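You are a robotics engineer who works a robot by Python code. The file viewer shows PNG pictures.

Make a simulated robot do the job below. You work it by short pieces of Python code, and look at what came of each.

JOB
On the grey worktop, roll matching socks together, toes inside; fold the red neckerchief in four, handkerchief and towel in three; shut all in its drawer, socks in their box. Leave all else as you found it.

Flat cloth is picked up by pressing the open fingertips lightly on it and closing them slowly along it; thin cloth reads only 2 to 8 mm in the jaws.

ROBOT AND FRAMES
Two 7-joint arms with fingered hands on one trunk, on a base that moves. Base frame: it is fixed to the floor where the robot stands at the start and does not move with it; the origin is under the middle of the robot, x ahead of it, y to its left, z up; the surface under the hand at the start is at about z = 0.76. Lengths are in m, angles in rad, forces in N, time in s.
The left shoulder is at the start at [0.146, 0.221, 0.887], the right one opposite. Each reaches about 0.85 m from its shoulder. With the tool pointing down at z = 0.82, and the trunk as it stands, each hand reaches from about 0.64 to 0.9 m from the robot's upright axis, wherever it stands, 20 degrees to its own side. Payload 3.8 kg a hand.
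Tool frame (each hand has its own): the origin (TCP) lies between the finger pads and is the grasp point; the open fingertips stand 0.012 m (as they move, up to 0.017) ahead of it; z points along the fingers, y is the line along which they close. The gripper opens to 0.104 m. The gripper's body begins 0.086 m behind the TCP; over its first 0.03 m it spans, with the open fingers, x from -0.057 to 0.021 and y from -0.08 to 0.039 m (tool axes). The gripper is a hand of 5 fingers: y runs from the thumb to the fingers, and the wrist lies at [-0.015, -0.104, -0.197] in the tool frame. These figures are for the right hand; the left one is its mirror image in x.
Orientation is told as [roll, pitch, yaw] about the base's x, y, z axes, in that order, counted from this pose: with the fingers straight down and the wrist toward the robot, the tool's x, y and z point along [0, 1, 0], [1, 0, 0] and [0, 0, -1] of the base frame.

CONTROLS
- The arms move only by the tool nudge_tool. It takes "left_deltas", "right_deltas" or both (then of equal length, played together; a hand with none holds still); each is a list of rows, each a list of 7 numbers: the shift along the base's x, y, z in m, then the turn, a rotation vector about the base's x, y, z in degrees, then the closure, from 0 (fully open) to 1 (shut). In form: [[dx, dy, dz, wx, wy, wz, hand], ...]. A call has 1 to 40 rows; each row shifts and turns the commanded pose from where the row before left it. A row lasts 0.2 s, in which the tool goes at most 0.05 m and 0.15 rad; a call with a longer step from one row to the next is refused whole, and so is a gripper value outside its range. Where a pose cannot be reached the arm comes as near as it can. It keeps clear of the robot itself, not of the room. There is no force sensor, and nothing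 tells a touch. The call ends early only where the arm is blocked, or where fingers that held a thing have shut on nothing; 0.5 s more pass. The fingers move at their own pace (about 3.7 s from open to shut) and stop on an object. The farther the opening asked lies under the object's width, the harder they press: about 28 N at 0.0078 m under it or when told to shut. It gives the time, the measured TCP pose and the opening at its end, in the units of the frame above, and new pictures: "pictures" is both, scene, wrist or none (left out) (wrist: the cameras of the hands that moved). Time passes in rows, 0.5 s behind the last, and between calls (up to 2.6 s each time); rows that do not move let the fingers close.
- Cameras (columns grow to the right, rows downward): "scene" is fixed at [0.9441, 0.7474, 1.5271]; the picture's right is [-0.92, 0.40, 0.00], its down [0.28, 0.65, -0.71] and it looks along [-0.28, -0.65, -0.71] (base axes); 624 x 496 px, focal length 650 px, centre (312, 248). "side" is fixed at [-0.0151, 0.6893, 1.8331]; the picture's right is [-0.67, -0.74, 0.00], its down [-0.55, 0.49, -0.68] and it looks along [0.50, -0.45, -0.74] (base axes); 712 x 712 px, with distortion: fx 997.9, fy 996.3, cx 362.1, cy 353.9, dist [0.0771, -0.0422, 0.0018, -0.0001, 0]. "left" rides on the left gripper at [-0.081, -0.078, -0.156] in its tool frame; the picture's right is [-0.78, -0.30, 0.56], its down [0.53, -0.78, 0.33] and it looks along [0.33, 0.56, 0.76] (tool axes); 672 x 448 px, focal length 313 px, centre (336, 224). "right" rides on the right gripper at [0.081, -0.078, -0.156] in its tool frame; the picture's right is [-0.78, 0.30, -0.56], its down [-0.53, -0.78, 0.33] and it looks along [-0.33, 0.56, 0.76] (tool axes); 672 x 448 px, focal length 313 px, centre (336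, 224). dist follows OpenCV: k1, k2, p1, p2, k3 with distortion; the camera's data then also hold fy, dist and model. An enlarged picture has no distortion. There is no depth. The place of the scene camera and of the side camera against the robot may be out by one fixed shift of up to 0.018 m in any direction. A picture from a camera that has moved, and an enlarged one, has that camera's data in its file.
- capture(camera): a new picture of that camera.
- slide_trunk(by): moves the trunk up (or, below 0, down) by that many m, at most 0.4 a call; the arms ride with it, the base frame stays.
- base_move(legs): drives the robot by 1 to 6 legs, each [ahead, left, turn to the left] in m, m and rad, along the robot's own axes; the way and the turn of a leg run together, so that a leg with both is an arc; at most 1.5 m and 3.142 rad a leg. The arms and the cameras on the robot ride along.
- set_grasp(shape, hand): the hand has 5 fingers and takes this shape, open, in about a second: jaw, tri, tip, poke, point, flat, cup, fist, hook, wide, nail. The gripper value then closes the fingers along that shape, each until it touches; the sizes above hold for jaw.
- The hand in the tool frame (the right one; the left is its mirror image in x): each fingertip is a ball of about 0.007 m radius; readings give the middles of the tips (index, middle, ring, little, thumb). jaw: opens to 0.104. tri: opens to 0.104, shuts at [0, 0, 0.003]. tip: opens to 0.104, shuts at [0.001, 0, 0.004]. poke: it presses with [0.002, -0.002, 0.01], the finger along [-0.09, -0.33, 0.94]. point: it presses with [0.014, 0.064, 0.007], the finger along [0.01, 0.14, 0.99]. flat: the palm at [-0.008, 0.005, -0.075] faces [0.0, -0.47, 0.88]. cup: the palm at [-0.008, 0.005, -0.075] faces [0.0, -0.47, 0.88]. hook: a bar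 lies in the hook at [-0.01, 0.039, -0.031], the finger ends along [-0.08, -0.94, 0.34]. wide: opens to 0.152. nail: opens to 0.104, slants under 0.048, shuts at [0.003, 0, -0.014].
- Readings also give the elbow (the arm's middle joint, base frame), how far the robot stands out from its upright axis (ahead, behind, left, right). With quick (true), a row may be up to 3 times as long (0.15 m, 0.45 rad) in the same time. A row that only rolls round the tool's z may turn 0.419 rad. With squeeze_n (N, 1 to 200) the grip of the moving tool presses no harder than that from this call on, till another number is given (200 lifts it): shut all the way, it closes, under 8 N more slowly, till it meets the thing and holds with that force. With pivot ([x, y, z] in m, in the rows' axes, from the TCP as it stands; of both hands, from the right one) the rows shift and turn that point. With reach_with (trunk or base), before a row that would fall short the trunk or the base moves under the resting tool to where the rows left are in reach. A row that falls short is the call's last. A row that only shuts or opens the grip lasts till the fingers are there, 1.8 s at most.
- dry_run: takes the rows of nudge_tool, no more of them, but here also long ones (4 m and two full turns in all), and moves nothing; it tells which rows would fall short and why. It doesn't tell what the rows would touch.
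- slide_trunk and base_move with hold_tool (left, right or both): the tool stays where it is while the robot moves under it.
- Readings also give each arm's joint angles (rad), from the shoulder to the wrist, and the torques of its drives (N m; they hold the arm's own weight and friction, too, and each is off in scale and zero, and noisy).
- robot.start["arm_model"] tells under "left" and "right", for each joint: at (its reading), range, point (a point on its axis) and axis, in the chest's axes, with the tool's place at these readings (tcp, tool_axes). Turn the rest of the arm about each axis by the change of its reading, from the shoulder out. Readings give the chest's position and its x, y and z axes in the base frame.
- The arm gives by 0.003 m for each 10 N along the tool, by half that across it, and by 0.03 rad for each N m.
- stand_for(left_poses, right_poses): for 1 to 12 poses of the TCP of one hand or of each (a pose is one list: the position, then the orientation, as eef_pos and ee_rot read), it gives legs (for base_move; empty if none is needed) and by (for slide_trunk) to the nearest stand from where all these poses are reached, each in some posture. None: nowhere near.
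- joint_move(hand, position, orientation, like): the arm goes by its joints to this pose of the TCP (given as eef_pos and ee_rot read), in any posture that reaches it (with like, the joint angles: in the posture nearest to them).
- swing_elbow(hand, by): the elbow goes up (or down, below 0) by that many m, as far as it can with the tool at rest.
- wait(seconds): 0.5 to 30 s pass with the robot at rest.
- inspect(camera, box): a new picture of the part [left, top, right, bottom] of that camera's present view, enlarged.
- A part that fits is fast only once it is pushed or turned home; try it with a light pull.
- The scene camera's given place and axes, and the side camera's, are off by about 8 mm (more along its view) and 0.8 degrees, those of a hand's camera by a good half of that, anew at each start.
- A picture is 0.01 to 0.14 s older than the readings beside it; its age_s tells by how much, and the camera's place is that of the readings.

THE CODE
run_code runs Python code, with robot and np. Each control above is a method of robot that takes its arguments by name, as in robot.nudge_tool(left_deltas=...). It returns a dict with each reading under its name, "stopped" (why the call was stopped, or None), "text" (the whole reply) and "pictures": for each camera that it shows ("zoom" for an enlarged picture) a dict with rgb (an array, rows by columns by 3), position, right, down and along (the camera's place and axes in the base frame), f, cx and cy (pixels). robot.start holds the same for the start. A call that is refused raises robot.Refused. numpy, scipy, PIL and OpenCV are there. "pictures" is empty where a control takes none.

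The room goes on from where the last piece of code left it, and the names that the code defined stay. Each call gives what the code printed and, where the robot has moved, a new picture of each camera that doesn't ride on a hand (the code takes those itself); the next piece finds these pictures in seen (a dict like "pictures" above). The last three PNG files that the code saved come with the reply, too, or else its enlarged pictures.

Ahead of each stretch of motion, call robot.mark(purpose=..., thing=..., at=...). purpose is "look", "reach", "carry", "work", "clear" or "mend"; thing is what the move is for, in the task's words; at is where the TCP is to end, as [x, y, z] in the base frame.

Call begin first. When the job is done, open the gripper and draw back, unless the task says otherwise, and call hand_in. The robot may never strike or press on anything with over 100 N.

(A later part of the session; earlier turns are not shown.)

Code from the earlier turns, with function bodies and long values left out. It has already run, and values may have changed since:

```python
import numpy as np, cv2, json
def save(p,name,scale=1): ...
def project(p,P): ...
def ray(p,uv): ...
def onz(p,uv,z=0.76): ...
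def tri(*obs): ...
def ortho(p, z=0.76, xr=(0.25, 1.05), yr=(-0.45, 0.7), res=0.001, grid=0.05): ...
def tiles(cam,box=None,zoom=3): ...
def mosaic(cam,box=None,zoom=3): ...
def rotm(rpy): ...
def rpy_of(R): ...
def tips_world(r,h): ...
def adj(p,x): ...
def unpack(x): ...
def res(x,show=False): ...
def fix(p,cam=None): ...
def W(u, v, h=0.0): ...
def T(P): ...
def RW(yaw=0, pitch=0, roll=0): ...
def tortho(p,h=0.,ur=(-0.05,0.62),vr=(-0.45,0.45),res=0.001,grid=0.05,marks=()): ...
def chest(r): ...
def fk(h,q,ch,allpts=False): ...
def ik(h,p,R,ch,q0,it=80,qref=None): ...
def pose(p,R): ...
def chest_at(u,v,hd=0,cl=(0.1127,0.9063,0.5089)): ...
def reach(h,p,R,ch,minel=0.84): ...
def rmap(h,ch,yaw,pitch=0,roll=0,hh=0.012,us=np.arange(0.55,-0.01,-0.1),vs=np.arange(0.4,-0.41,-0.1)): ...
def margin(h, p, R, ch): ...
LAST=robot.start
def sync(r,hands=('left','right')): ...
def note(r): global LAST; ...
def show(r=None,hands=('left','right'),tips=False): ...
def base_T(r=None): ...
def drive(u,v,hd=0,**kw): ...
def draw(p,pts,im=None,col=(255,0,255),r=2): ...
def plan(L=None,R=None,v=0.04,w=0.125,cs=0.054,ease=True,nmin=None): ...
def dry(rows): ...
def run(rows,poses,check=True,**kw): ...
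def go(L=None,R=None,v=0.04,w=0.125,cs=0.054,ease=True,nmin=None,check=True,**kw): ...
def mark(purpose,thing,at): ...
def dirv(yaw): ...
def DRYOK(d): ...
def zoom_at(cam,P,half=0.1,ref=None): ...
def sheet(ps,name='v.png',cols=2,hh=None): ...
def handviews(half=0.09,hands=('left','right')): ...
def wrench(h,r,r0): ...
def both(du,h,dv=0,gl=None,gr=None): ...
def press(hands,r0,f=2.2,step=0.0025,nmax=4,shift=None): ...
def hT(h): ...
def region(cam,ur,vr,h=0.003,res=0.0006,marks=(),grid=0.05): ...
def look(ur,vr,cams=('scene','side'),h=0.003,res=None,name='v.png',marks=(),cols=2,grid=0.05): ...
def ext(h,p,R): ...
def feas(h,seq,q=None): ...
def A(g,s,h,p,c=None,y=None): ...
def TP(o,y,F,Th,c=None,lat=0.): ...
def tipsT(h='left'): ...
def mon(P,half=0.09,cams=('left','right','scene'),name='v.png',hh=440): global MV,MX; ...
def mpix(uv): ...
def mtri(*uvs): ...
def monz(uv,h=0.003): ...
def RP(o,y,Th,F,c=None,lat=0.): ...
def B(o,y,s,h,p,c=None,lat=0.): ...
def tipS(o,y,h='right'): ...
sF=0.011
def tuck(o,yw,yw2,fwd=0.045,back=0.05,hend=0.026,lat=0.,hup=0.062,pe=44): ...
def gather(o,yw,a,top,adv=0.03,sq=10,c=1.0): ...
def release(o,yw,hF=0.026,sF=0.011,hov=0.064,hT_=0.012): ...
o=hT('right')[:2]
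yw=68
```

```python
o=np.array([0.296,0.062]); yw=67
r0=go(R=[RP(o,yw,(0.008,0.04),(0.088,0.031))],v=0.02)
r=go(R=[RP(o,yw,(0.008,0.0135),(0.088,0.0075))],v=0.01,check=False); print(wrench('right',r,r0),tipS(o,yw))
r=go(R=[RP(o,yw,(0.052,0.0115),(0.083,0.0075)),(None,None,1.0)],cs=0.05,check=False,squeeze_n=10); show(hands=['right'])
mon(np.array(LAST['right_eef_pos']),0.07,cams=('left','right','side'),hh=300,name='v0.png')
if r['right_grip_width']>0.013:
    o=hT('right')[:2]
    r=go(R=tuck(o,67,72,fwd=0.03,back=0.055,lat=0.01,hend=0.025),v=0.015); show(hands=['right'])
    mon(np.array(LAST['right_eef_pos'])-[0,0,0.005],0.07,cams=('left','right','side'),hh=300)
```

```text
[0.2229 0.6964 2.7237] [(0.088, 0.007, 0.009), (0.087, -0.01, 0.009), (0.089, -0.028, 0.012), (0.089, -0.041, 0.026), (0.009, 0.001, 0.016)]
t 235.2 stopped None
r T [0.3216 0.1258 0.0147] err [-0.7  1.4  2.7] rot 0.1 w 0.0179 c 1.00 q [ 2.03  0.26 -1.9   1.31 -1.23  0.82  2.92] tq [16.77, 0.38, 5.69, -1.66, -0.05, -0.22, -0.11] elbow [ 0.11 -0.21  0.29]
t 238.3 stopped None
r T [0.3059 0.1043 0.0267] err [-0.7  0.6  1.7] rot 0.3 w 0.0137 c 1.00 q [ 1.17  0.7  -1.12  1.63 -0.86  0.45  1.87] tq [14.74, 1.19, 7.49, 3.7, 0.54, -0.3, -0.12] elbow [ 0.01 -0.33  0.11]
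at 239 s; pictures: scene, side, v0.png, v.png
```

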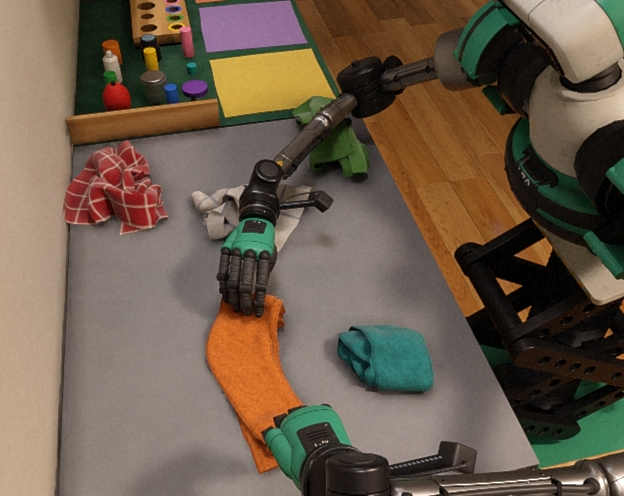

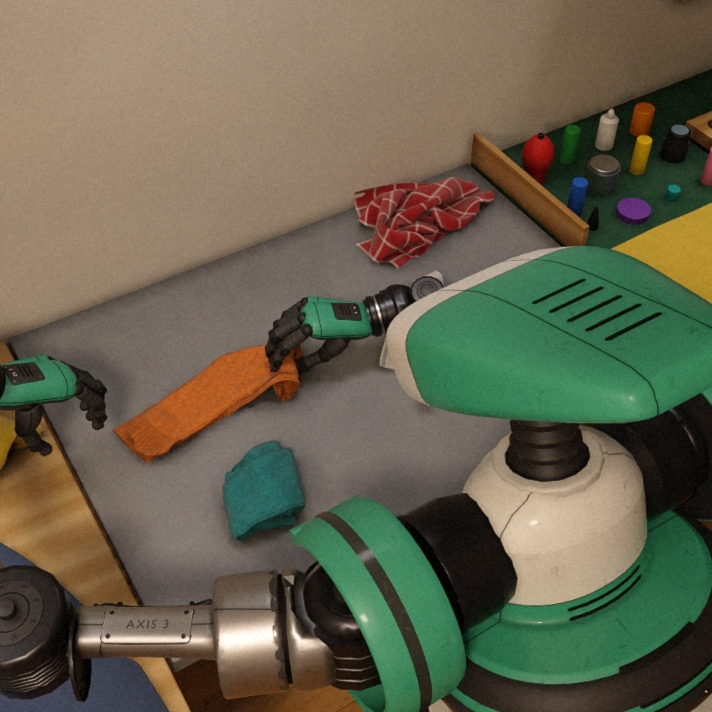

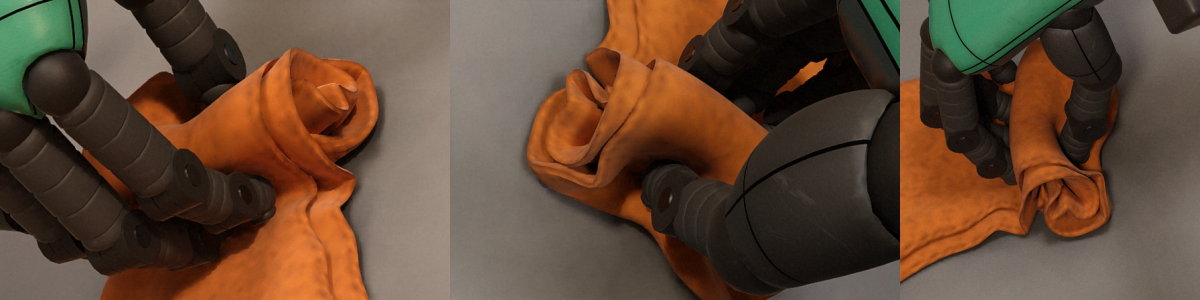

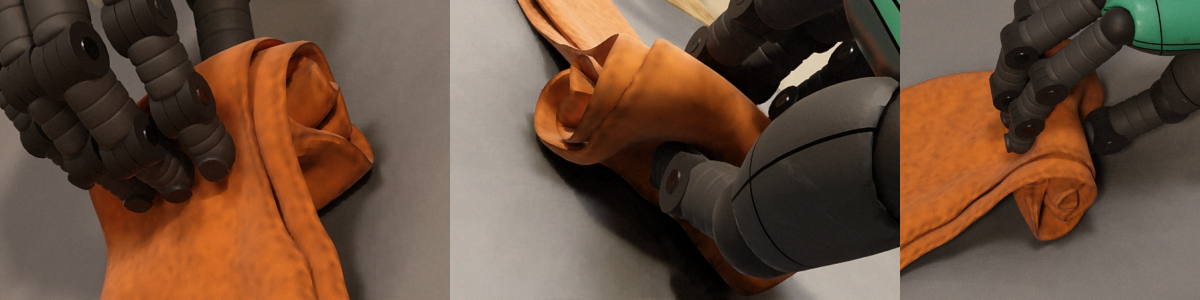

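```python
yw=72; o=hT('right')[:2]-0.014*dirv(yw)
r=go(R=[B(o,yw,0,0.0235,42)]+release(o,yw,hF=0.025),v=[0.012,0.012,0.012,0.02,0.02]); show(hands=['right'])
mon(W(*o,0.012),0.075,cams=('left','right','side'),hh=330)
look((0.22,0.42),(0.0,0.33),cams=('side','right'),name='v2.png',h=0.012,res=0.0006)
```

```text
t 242.4 stopped None
r T [0.3042 0.0991 0.0623] err [-0.7  0.7  1.8] rot 0.2 w 0.0764 c 0.27 q [ 1.98  0.4  -1.67  1.43 -1.35  1.02  2.88] tq [17.76, 0.42, 7.79, -1.04, 0.18, -0.52, -0.14] elbow [ 0.1  -0.24  0.29]
at 242 s; pictures: scene, side, v.png, v2.png
```

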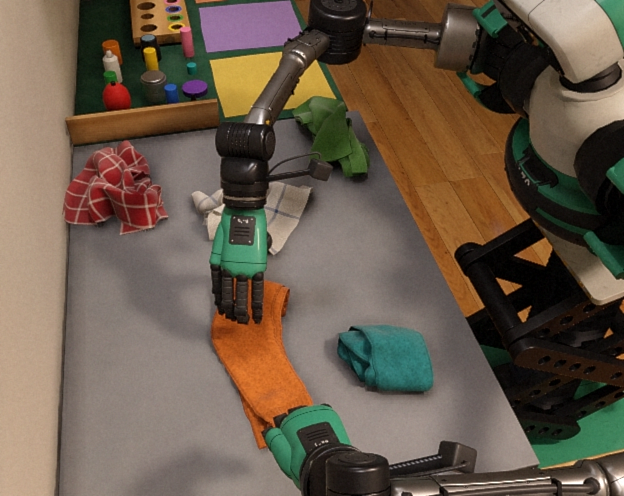

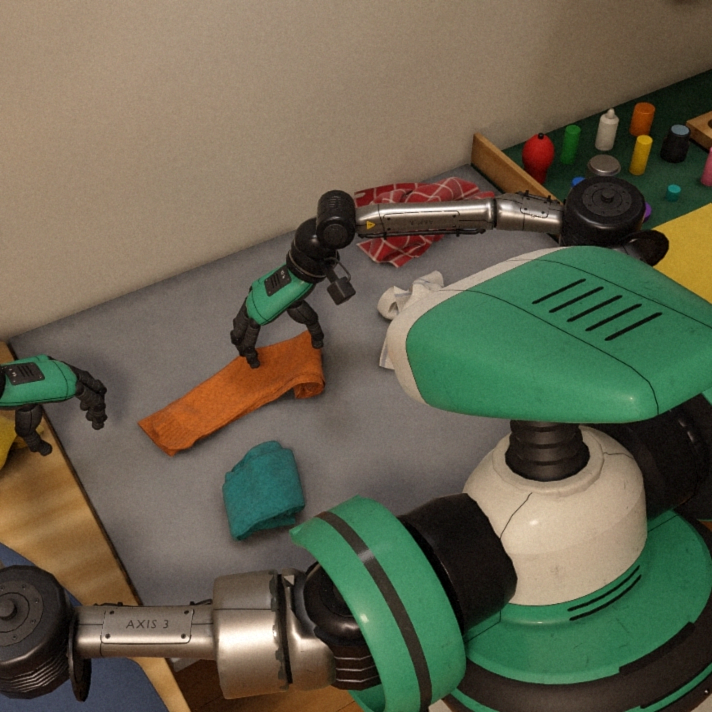

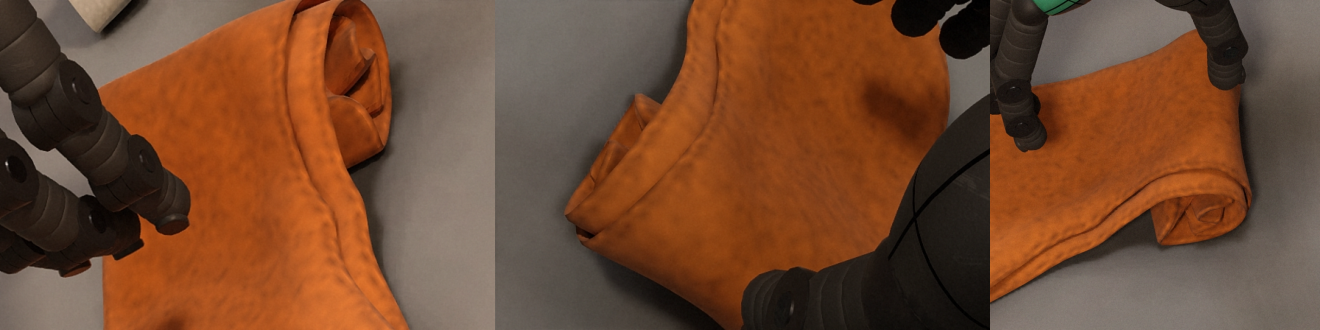

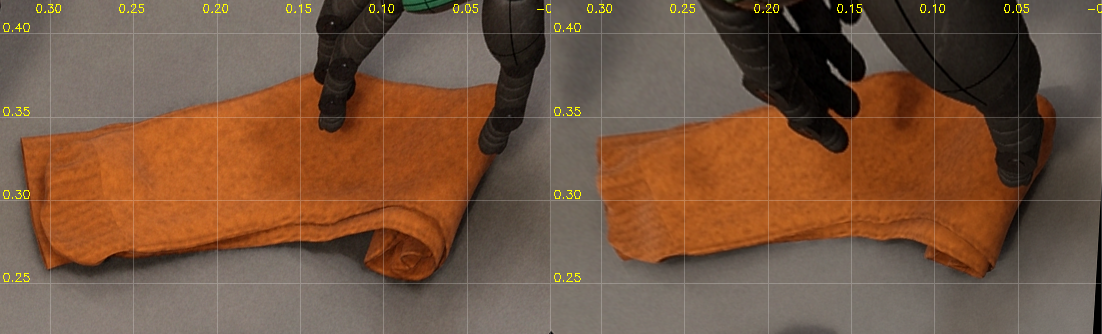

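```python
o=np.array([0.296,0.049]); yw=75
r0=go(R=[RP(o,yw,(0.004,0.05),(0.082,0.031))],v=0.02)
r=go(R=[RP(o,yw,(0.004,0.018),(0.082,0.0078))],v=0.011,check=False); print(wrench('right',r,r0),tipS(o,yw))
r=go(R=[RP(o,yw,(0.036,0.016),(0.074,0.0082)),(None,None,1.0)],cs=0.05,check=False,squeeze_n=9); show(hands=['right'])
mon(np.array(LAST['right_eef_pos']),0.07,cams=('left','right','side'),hh=300,name='v0.png')
if r['right_grip_width']>0.015:
    o=hT('right')[:2]
    r=go(R=tuck(o,75,88,fwd=0.04,back=0.06,lat=0.015,hend=0.026,hup=0.066,pe=42),v=0.015); show(hands=['right'])
    mon(np.array(LAST['right_eef_pos'])-[0,0,0.005],0.07,cams=('left','right','side'),hh=300)
```

```text
[-0.0933 -0.8279  2.1112] [(0.08, 0.006, 0.01), (0.082, -0.01, 0.01), (0.083, -0.026, 0.013), (0.085, -0.042, 0.025), (0.003, 0.001, 0.021)]
t 247.6 stopped None
r T [0.3094 0.1031 0.0169] err [-0.9  0.5  2.4] rot 0.4 w 0.0179 c 1.00 q [ 1.91  0.31 -1.71  1.31 -1.36  1.04  2.78] tq [17.57, 0.51, 6.77, -0.78, -0.05, -0.42, -0.1] elbow [ 0.11 -0.22  0.27]
t 251.0 stopped None
r T [0.2986 0.0846 0.0275] err [-0.7  0.1  1.5] rot 0.4 w 0.0163 c 1.00 q [ 1.23  0.62 -1.07  1.41 -0.77  0.88  1.73] tq [16.02, 1.12, 6.99, 3.38, 0.9, -0.12, -0.13] elbow [ 0.03 -0.31  0.12]
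at 251 s; pictures: scene, side, v0.png, v.png
```

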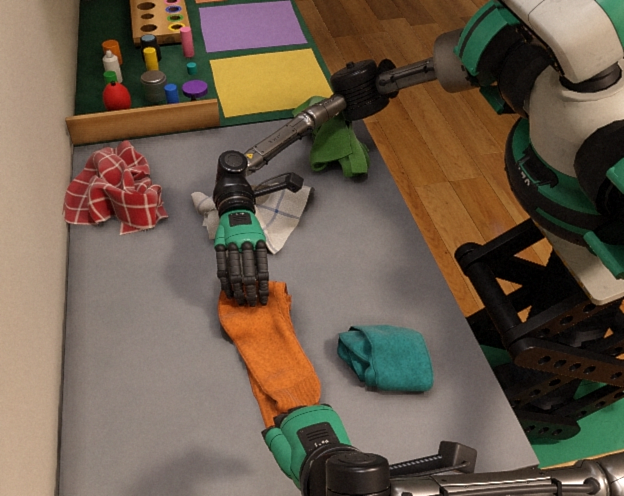

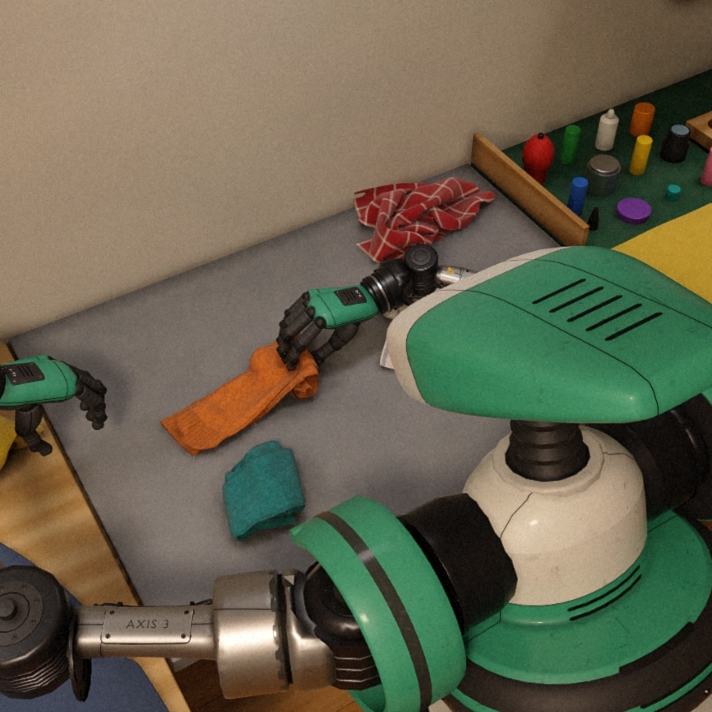

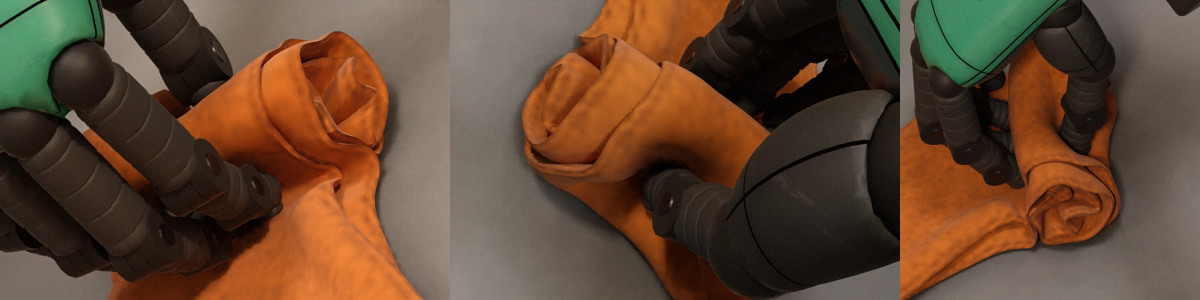

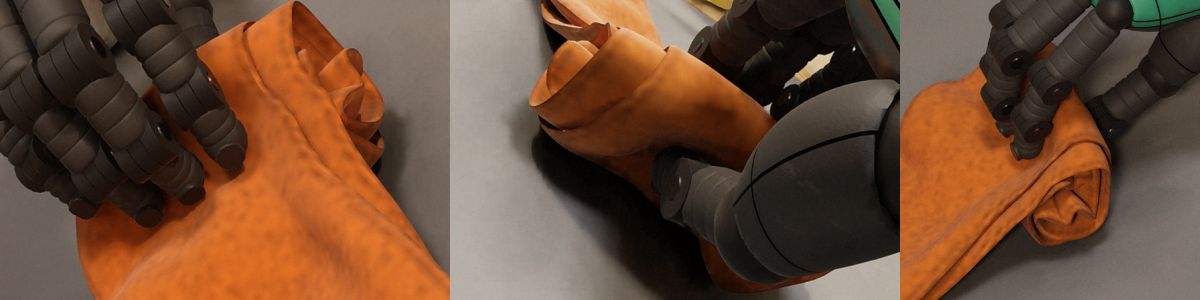

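```python
yw=88; o=hT('right')[:2]-0.01*dirv(yw)
r=go(R=[B(o,yw,0,0.0245,41)]+release(o,yw,hF=0.028,hov=0.068),v=[0.012,0.012,0.012,0.02,0.02]); show(hands=['right'])
mon(W(*o,0.012),0.075,cams=('left','right','side'),hh=330)
look((0.2,0.4),(0.0,0.3),cams=('side','right'),name='v2.png',h=0.014,res=0.0006)
```

```text
t 254.7 stopped None
r T [0.298  0.0836 0.0662] err [-1.2  0.7  1.7] rot 0.1 w 0.0745 c 0.27 q [ 1.85  0.41 -1.49  1.37 -1.32  1.2   2.52] tq [18.44, -0.08, 7.73, -0.05, 0.36, -0.46, -0.05] elbow [ 0.1  -0.25  0.26]
at 255 s; pictures: scene, side, v.png, v2.png
```

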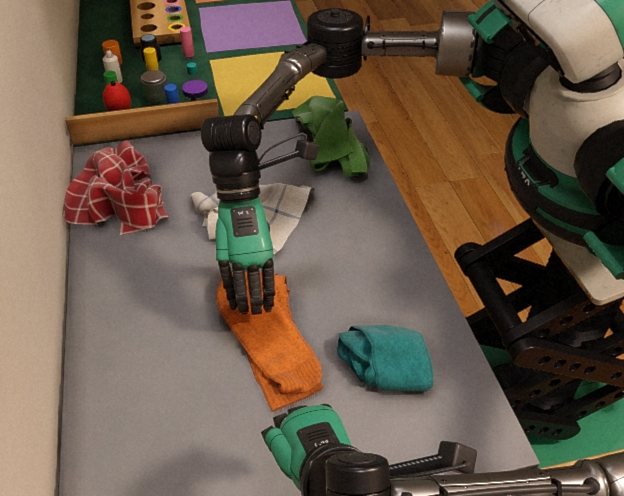

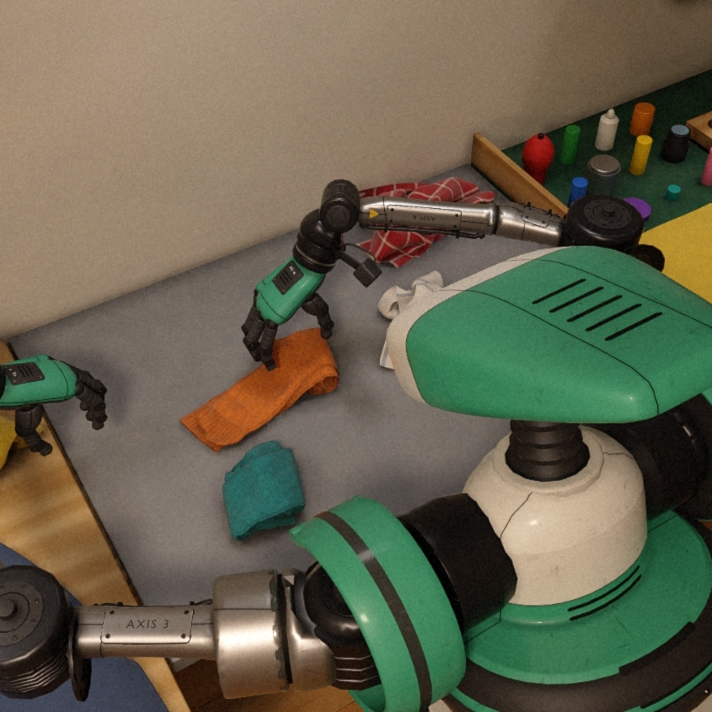

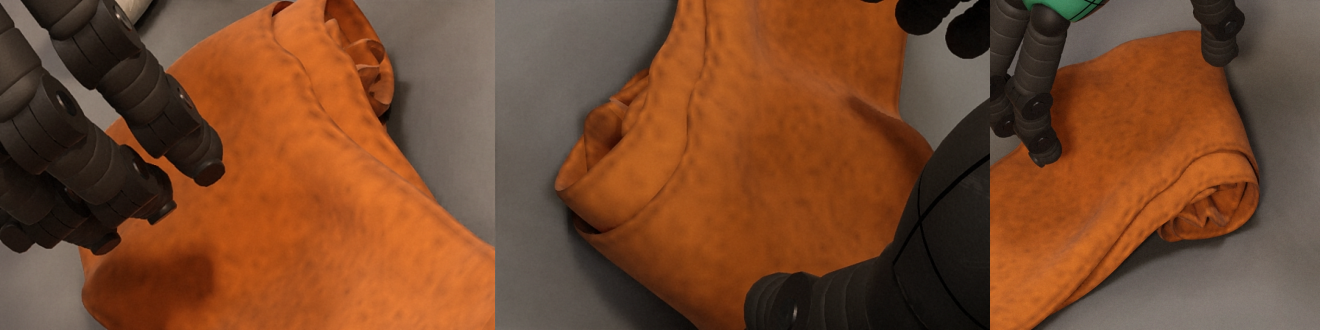

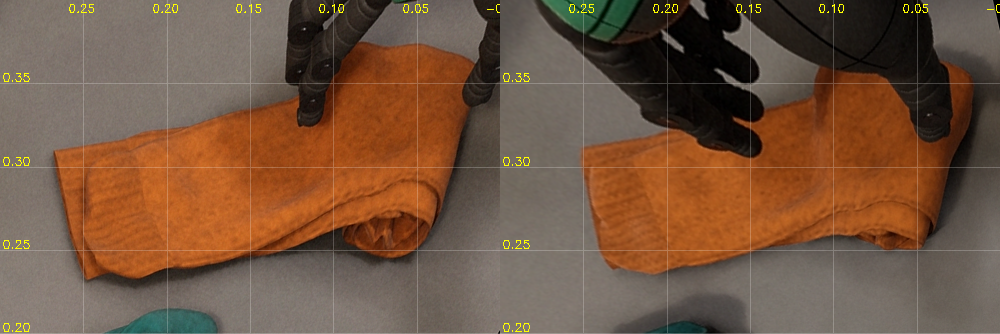

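```python
o=np.array([0.300,0.031]); yw=85
r0=go(R=[RP(o,yw,(0.0,0.06),(0.08,0.031))],v=0.02)
r=go(R=[RP(o,yw,(0.0,0.032),(0.08,0.0085))],v=0.011); print(wrench('right',r,r0),tipS(o,yw))
r=go(R=[RP(o,yw,(0.018,0.029),(0.068,0.0088)),RP(o,yw,(0.03,0.029),(0.064,0.0095),1.0)],cs=0.05,squeeze_n=8); show(hands=['right'])
mon(np.array(LAST['right_eef_pos']),0.07,cams=('left','right','side'),hh=300,name='v0.png')
if r['right_grip_width']>0.015:
    o=hT('right')[:2]
    r=go(R=tuck(o,85,98,fwd=0.055,back=0.05,lat=0.02,hend=0.029,hup=0.07,pe=43),v=0.015); show(hands=['right'])
    mon(np.array(LAST['right_eef_pos'])-[0,0,0.005],0.07,cams=('left','right','side'),hh=300)
```

```text
[ 0.5042 -1.3361  3.0412] [(0.079, 0.007, 0.01), (0.081, -0.009, 0.01), (0.083, -0.026, 0.014), (0.085, -0.04, 0.025), (0.0, 0.003, 0.035)]
t 260.3 stopped None
r T [0.3027 0.0802 0.0234] err [-1.4  0.9  2.1] rot 0.2 w 0.0201 c 1.00 q [ 1.91  0.14 -1.67  1.13 -1.44  1.39  2.64] tq [18.4, 1.09, 6.33, -0.24, -0.01, -0.28, -0.09] elbow [ 0.11 -0.17  0.27]
t 264.1 stopped None
r T [0.2885 0.0842 0.0299] err [-1.4 -0.1  0.9] rot 0.3 w 0.0152 c 1.00 q [ 1.26  0.53 -1.04  1.26 -0.74  1.12  1.65] tq [17.52, 0.97, 6.54, 3.28, 1.04, -0.02, -0.1] elbow [ 0.05 -0.28  0.12]
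at 265 s; pictures: scene, side, v0.png, v.png
```

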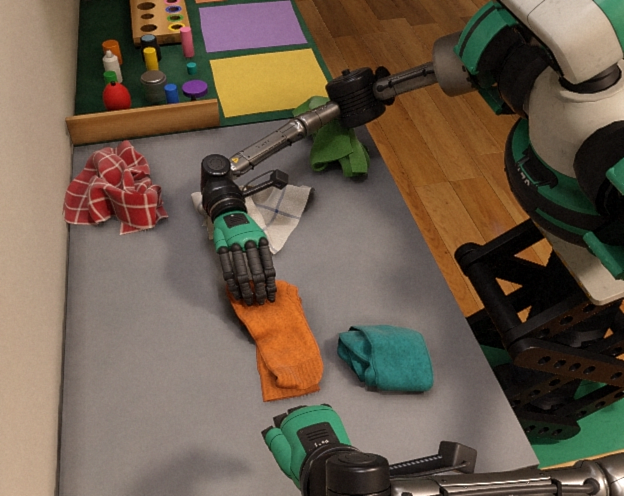

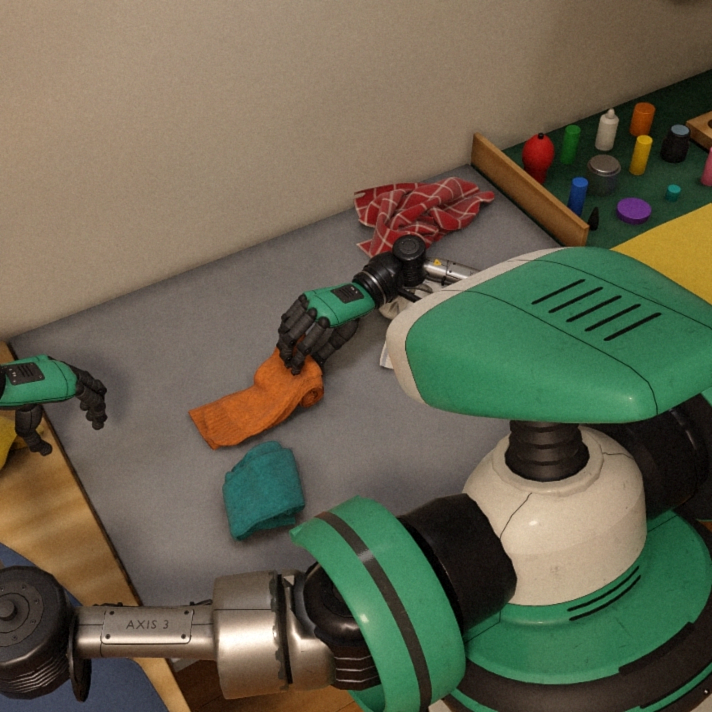

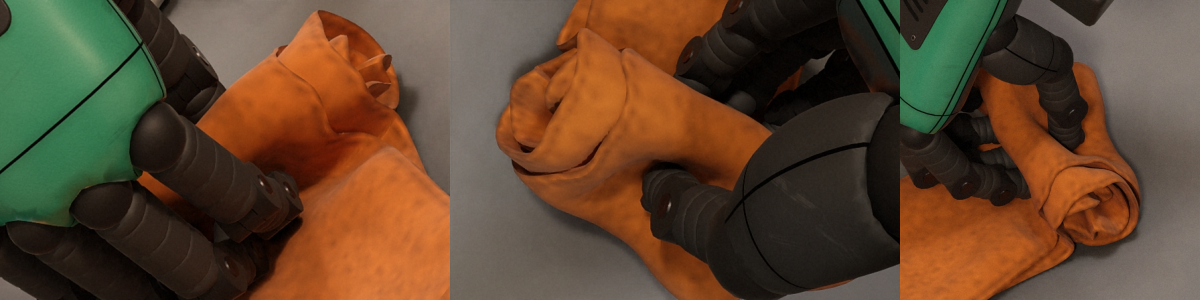

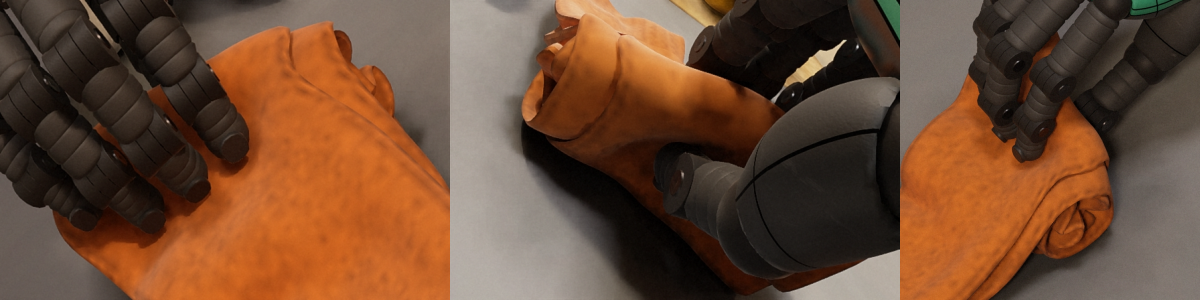

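```python
yw=98; o=hT('right')[:2]-0.008*dirv(yw)
r=go(R=[B(o,yw,0,0.027,42)]+release(o,yw,hF=0.031,hov=0.072),v=[0.012,0.012,0.012,0.02,0.02]); show(hands=['right'])
mon(W(*o,0.012),0.08,cams=('left','right','side'),hh=330)
look((0.2,0.4),(0.0,0.3),cams=('side','right'),name='v2.png',h=0.016,res=0.0006)
```

```text
t 268.1 stopped None
r T [0.2879 0.085  0.0698] err [-1.8  0.3  1.3] rot 0.3 w 0.0752 c 0.27 q [ 1.82  0.39 -1.43  1.35 -1.3   1.3   2.36] tq [18.38, 0.44, 7.55, 0.7, 0.44, -0.49, -0.08] elbow [ 0.1  -0.24  0.25]
at 268 s; pictures: scene, side, v.png, v2.png
```

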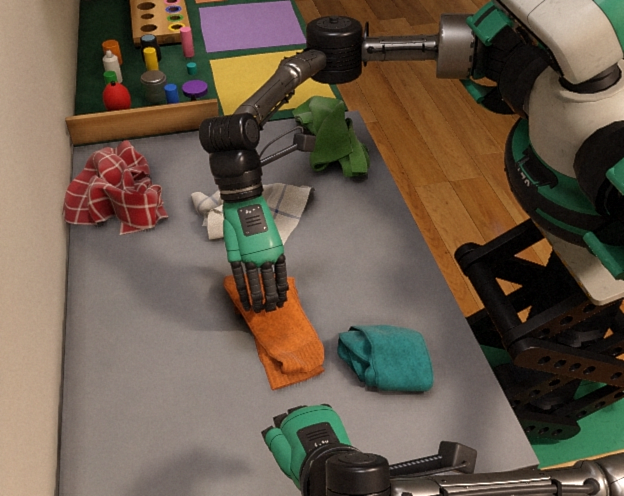

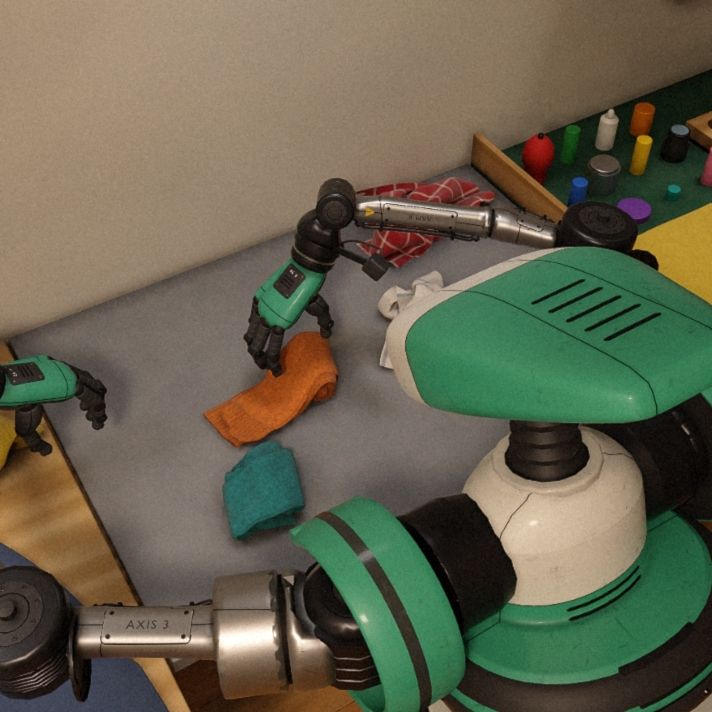

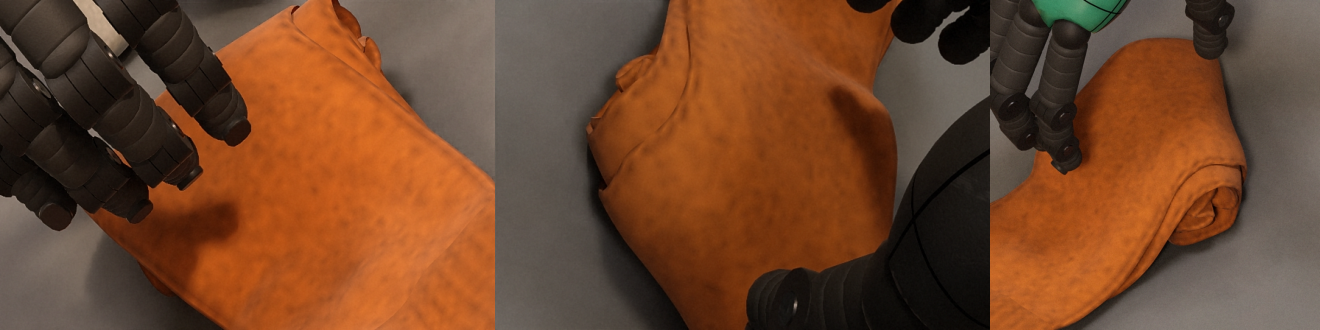

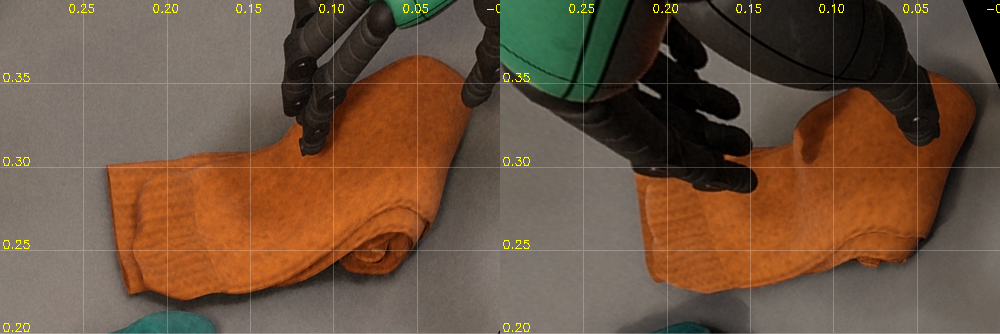

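```python
o=np.array([0.292,0.032]); yw=86
mark('carry','teal sock roll to the corner; orange roll gripped for its last wrap',W(0.07,0.368,0.022))
r0=go(R=[RP(o,yw,(-0.01,0.066),(0.078,0.034)),RP(o,yw,(-0.01,0.05),(0.078,0.026)),RP(o,yw,(-0.01,0.03),(0.078,0.0095))],
      L=[(W(0.17,0.29,0.09),RW(-92,1),0.05),(W(0.142,0.245,0.06),RW(-95,1),0.0),(W(0.14,0.243,0.019),)],v=[0.04,0.025,0.015])
r=go(R=[RP(o,yw,(0.006,0.028),(0.058,0.0098)),RP(o,yw,(0.012,0.028),(0.052,0.011),1.0)],L=[(None,None,0.4),(None,None,0.55)],cs=0.05,squeeze_n=7); show()
sheet(handviews(0.09),hh=330)
```

```text
t 276.4 stopped None
l T [0.1388 0.2429 0.02  ] err [-1.2  0.1  1. ] rot 0.2 w 0.0388 c 0.55 q [ 1.68  1.33 -1.5   2.12  2.03 -1.1  -1.03] tq [10.42, 1.13, 7.52, -0.61, 0.26, 0.21, 0.06] elbow [-0.09  0.56  0.24]
r T [0.2929 0.0661 0.0231] err [-1.3  1.   1.4] rot 0.4 w 0.0247 c 1.00 q [ 1.85  0.3  -1.58  1.31 -1.46  1.33  2.63] tq [17.24, 0.04, 6.46, -0.03, 0.09, -0.21, -0.11] elbow [ 0.11 -0.22  0.25]
at 277 s; pictures: scene, side, v.png
```

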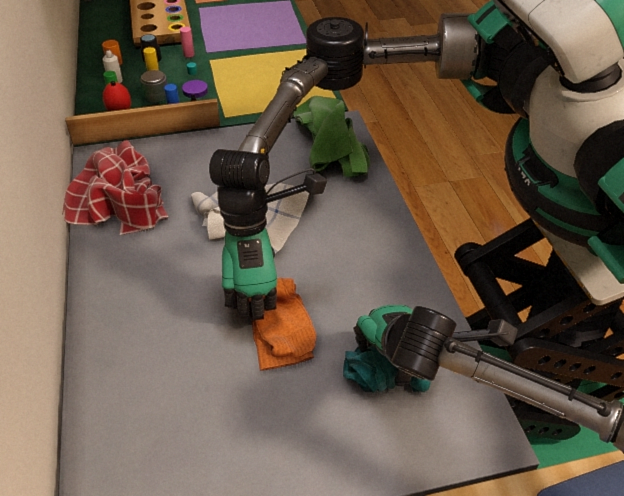

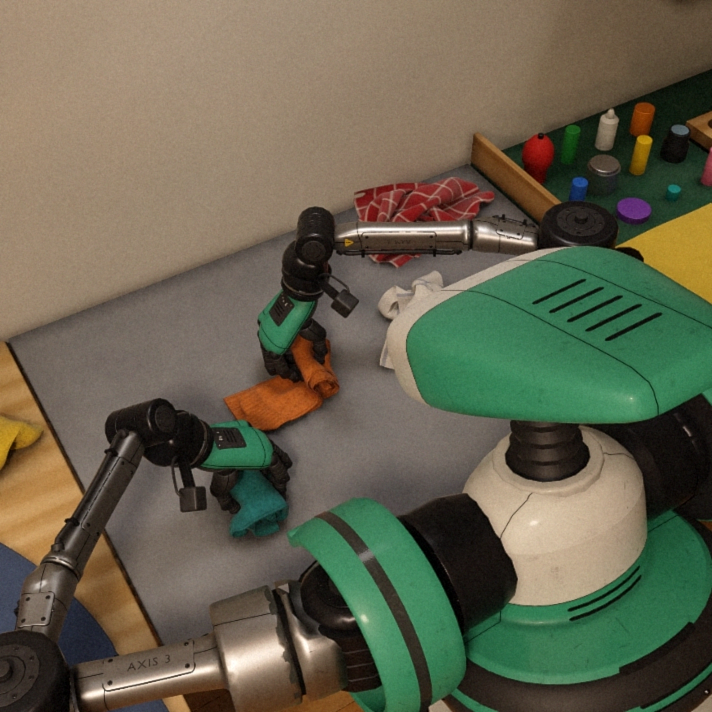

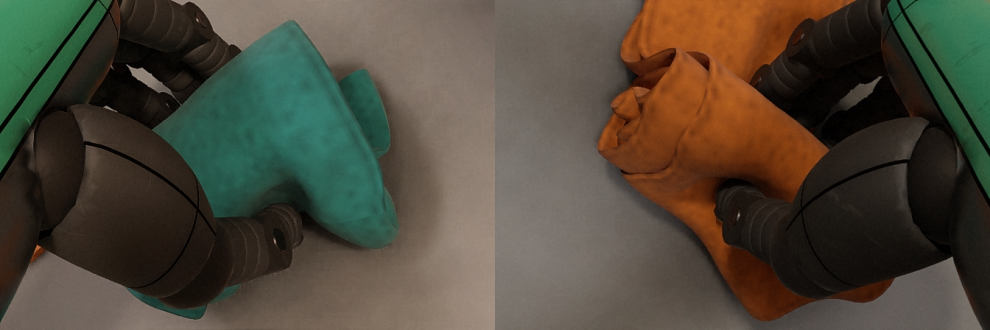

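```python
r=go(L=[(W(0.115,0.29,0.0195),),(W(0.07,0.37,0.0195),RW(-90,1)),(None,None,0.15),(W(0.08,0.385,0.085),None,0.15)],
     R=[(W(0.288,0.075,0.055),RW(88,-12)),(W(0.275,0.11,0.12),RW(92,15)),(W(0.265,0.14,0.165),RW(95,42)),(W(0.265,0.145,0.168),)],v=[0.025,0.03,0.03,0.025]); show()
mon(np.array(LAST['right_eef_pos'])-[0,0,0.06],0.13,cams=('left','scene','side'),hh=330)
```

```text
t 283.9 stopped None
l T [0.079  0.3852 0.0866] err [-1.   0.4  1.6] rot 0.1 w 0.0874 c 0.15 q [ 1.76  1.81 -1.39  2.15  2.26 -1.4  -1.28] tq [6.33, 1.23, 6.99, -1.47, 0.51, 0.23, 0.07] elbow [-0.23  0.57  0.27]
r T [0.2641 0.1446 0.1688] err [-0.9 -0.2  0.8] rot 0.2 w 0.019 c 1.00 q [ 1.46  0.54 -1.03  1.54 -0.88  0.92  2.1 ] tq [17.13, 0.77, 7.52, 2.9, 0.83, -0.63, -0.09] elbow [ 0.07 -0.29  0.17]
at 284 s; pictures: scene, side, v.png
```

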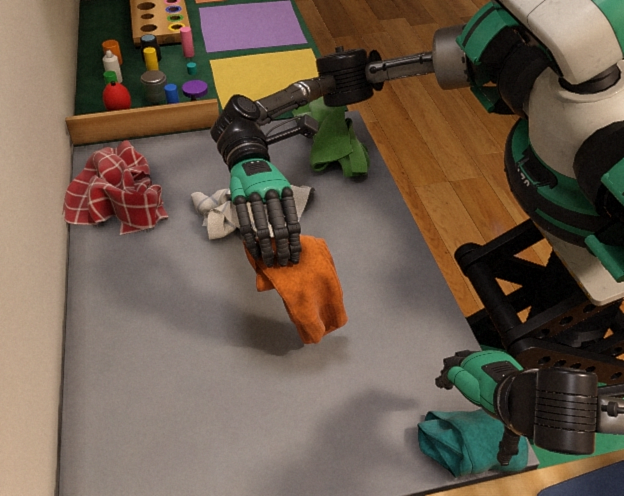

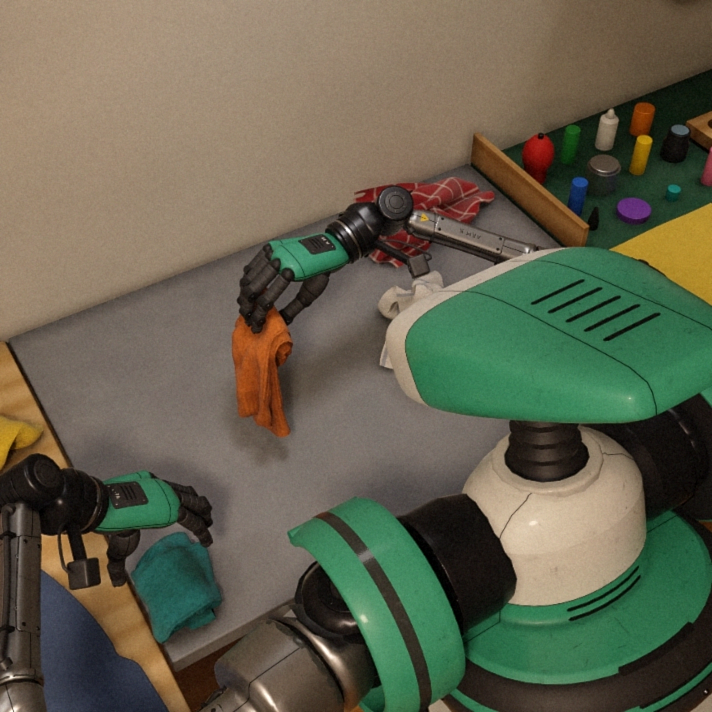

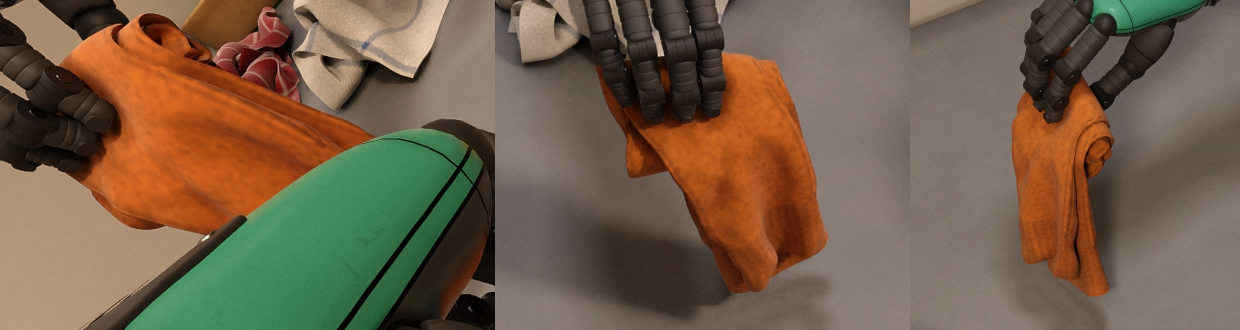

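```python
mark('work','wrap the orange legs round the roll',W(0.25,0.30,0.036))
r=go(R=[(W(0.262,0.165,0.128),),(W(0.256,0.225,0.088),),(W(0.25,0.28,0.052),),(W(0.248,0.305,0.037),RW(92,42))],v=[0.02,0.025,0.025,0.015]); show(hands=['right'])
mon(np.array(LAST['right_eef_pos'])-[0,0.01,0.01],0.09,cams=('right','scene','side'),hh=330)
```

```text
t 287.1 stopped None
r T [0.247  0.3046 0.0369] err [-1.1 -0.2 -0.1] rot 0.2 w 0.019 c 1.00 q [ 1.32  0.13 -1.22  1.26 -1.02  0.64  1.94] tq [16.33, -3.05, 6.82, 4.2, 0.71, -0.33, -0.13] elbow [ 0.07 -0.17  0.11]
at 287 s; pictures: scene, side, v.png
```

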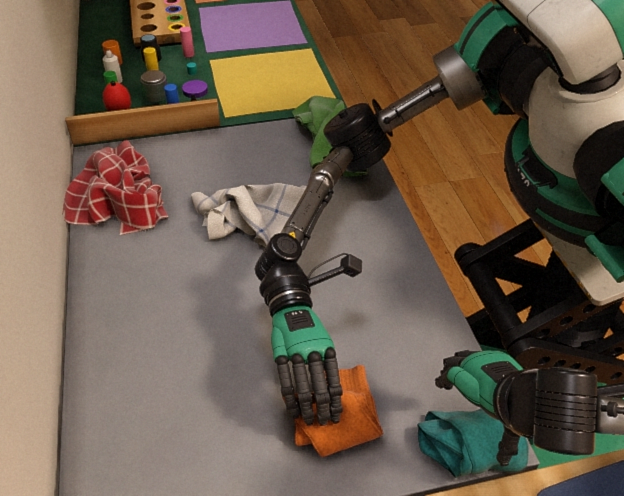

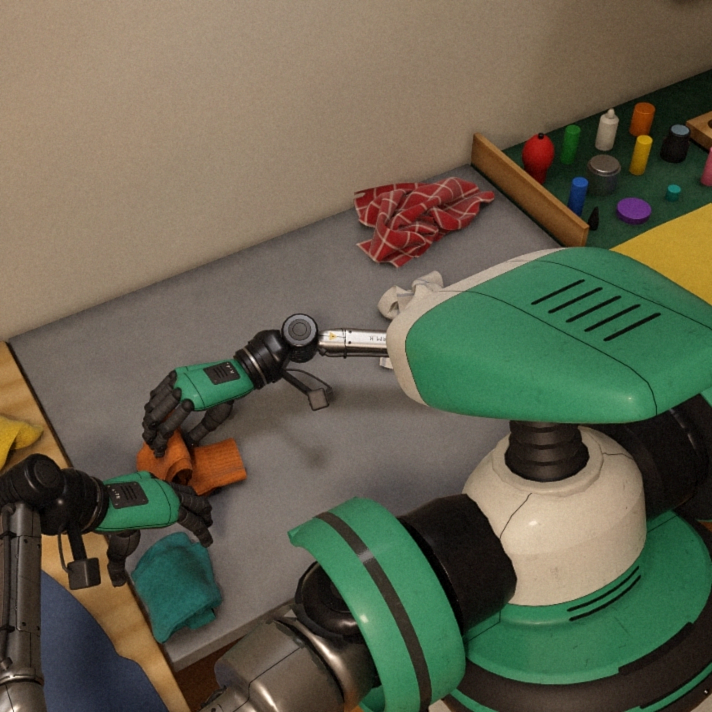

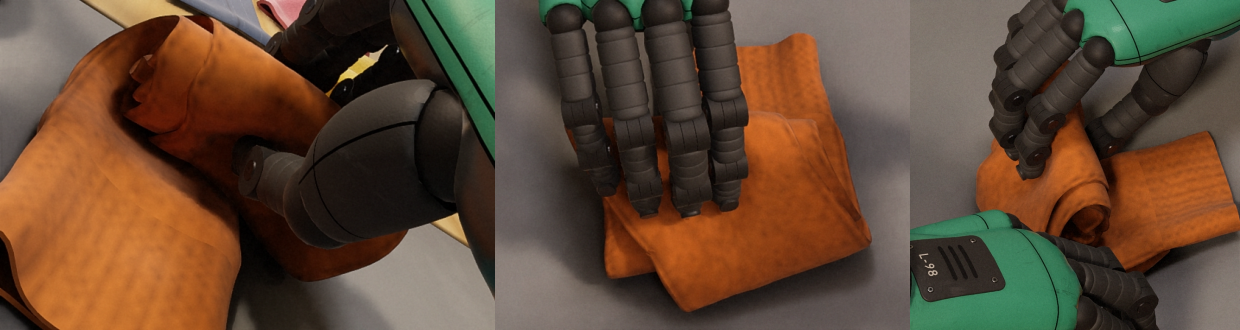

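```python
r=go(R=[(W(0.232,0.318,0.036),RW(92,42))],v=0.012)
o=hT('right')[:2]; yw=92
r=go(R=[RP(o,yw,(-0.034,0.022),(0.004,0.043)),RP(o,yw,(-0.058,0.024),(-0.004,0.04)),RP(o,yw,(-0.065,0.06),(0.0,0.072)),(W(0.25,0.12,0.1),RW(80,15),0.42)],v=[0.012,0.012,0.02,0.04]); show(hands=['right'])
mon(W(*o,0.015),0.09,cams=('right','scene','side'),hh=330)
look((0.12,0.34),(0.2,0.42),cams=('scene','right'),name='v2.png',h=0.01,res=0.0005)
```

```text
t 291.7 stopped None
r T [0.2485 0.1198 0.1002] err [-1.5  0.1  0.2] rot 0.4 w 0.0604 c 0.42 q [ 1.84  0.67 -1.52  1.79 -1.28  0.74  2.73] tq [16.28, -0.03, 8.35, -0.11, 0.31, -0.81, -0.13] elbow [ 0.07 -0.32  0.25]
at 292 s; pictures: scene, side, v.png, v2.png
```

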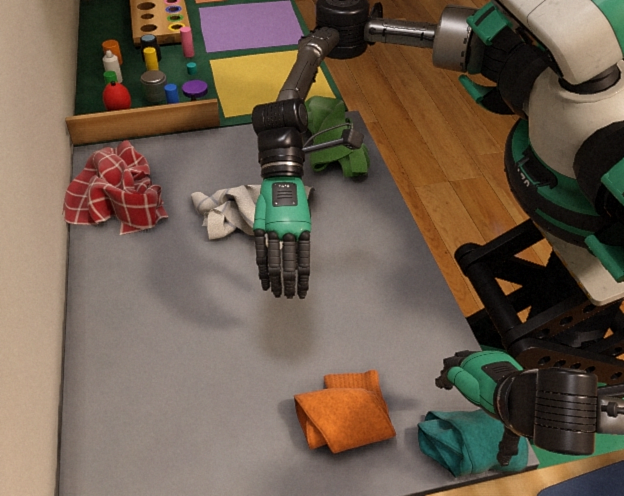

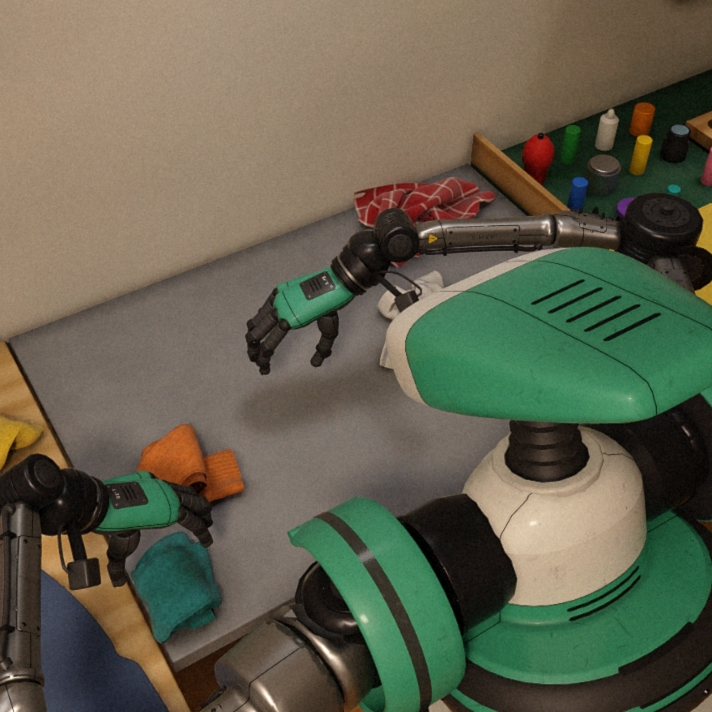

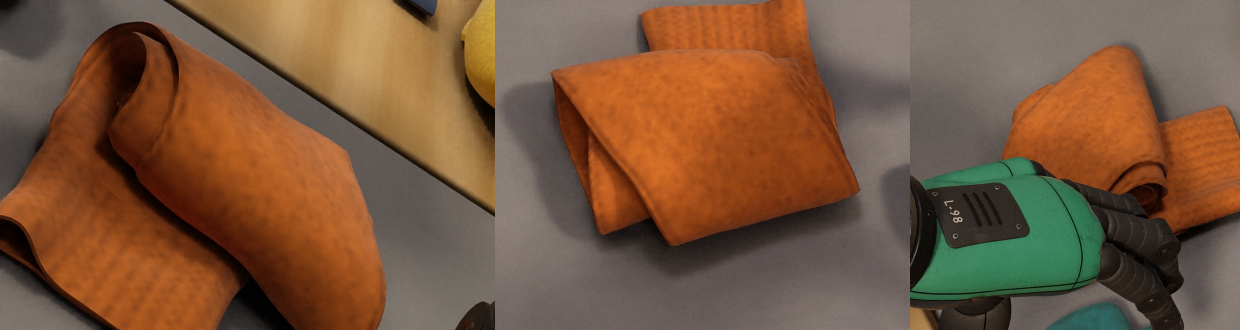

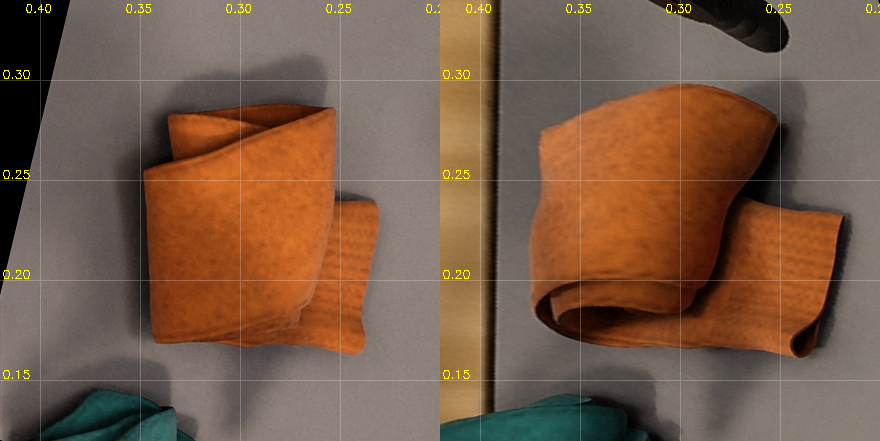

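```python
o=np.array([0.212,0.272]); yw=-90
mark('work','roll the orange socks over their cuff',W(0.215,0.365,0.035))
r0=go(L=[TP(o,yw,(-0.01,0.085),(0.098,0.07),lat=-0.03),TP(o,yw,(-0.008,0.06),(0.094,0.035)),TP(o,yw,(-0.007,0.032),(0.094,0.0075))],v=[0.035,0.025,0.012])
r=go(L=[TP(o,yw,(0.008,0.03),(0.074,0.009)),TP(o,yw,(0.018,0.03),(0.06,0.016),1.0)],cs=0.054,squeeze_n=7); show(hands=['left'])
mon(np.array(LAST['left_eef_pos']),0.08,cams=('left','right','side'),hh=300,name='v0.png')
o=hT('left')[:2]
r=go(L=[A(o,0.005,0.05,0),A(o,0.02,0.062,-28),A(o,0.05,0.048,-45),A(o,0.068,0.038,-45)],v=0.015); show(hands=['left'])
mon(np.array(LAST['left_eef_pos']),0.08,cams=('left','right','side'),hh=300)
```

```text
t 297.5 stopped None
l T [0.2115 0.3124 0.026 ] err [-0.4  0.4  1. ] rot 0.2 w 0.0091 c 1.00 q [ 1.6   1.32 -1.47  1.68  2.47 -1.19 -1.5 ] tq [11.45, 1.95, 8.44, -0.89, 0.6, -0.11, 0.06] elbow [-0.09  0.56  0.24]
t 300.3 stopped None
l T [0.2114 0.3799 0.0385] err [-0.6 -0.1  0.5] rot 0.1 w 0.0061 c 1.00 q [ 1.94  1.09 -1.66  1.9   1.49 -1.63 -0.77] tq [14.19, -0.33, 8.57, -1.17, -0.2, -0.2, 0.09] elbow [-0.02  0.53  0.27]
at 300 s; pictures: scene, side, v0.png, v.png
```

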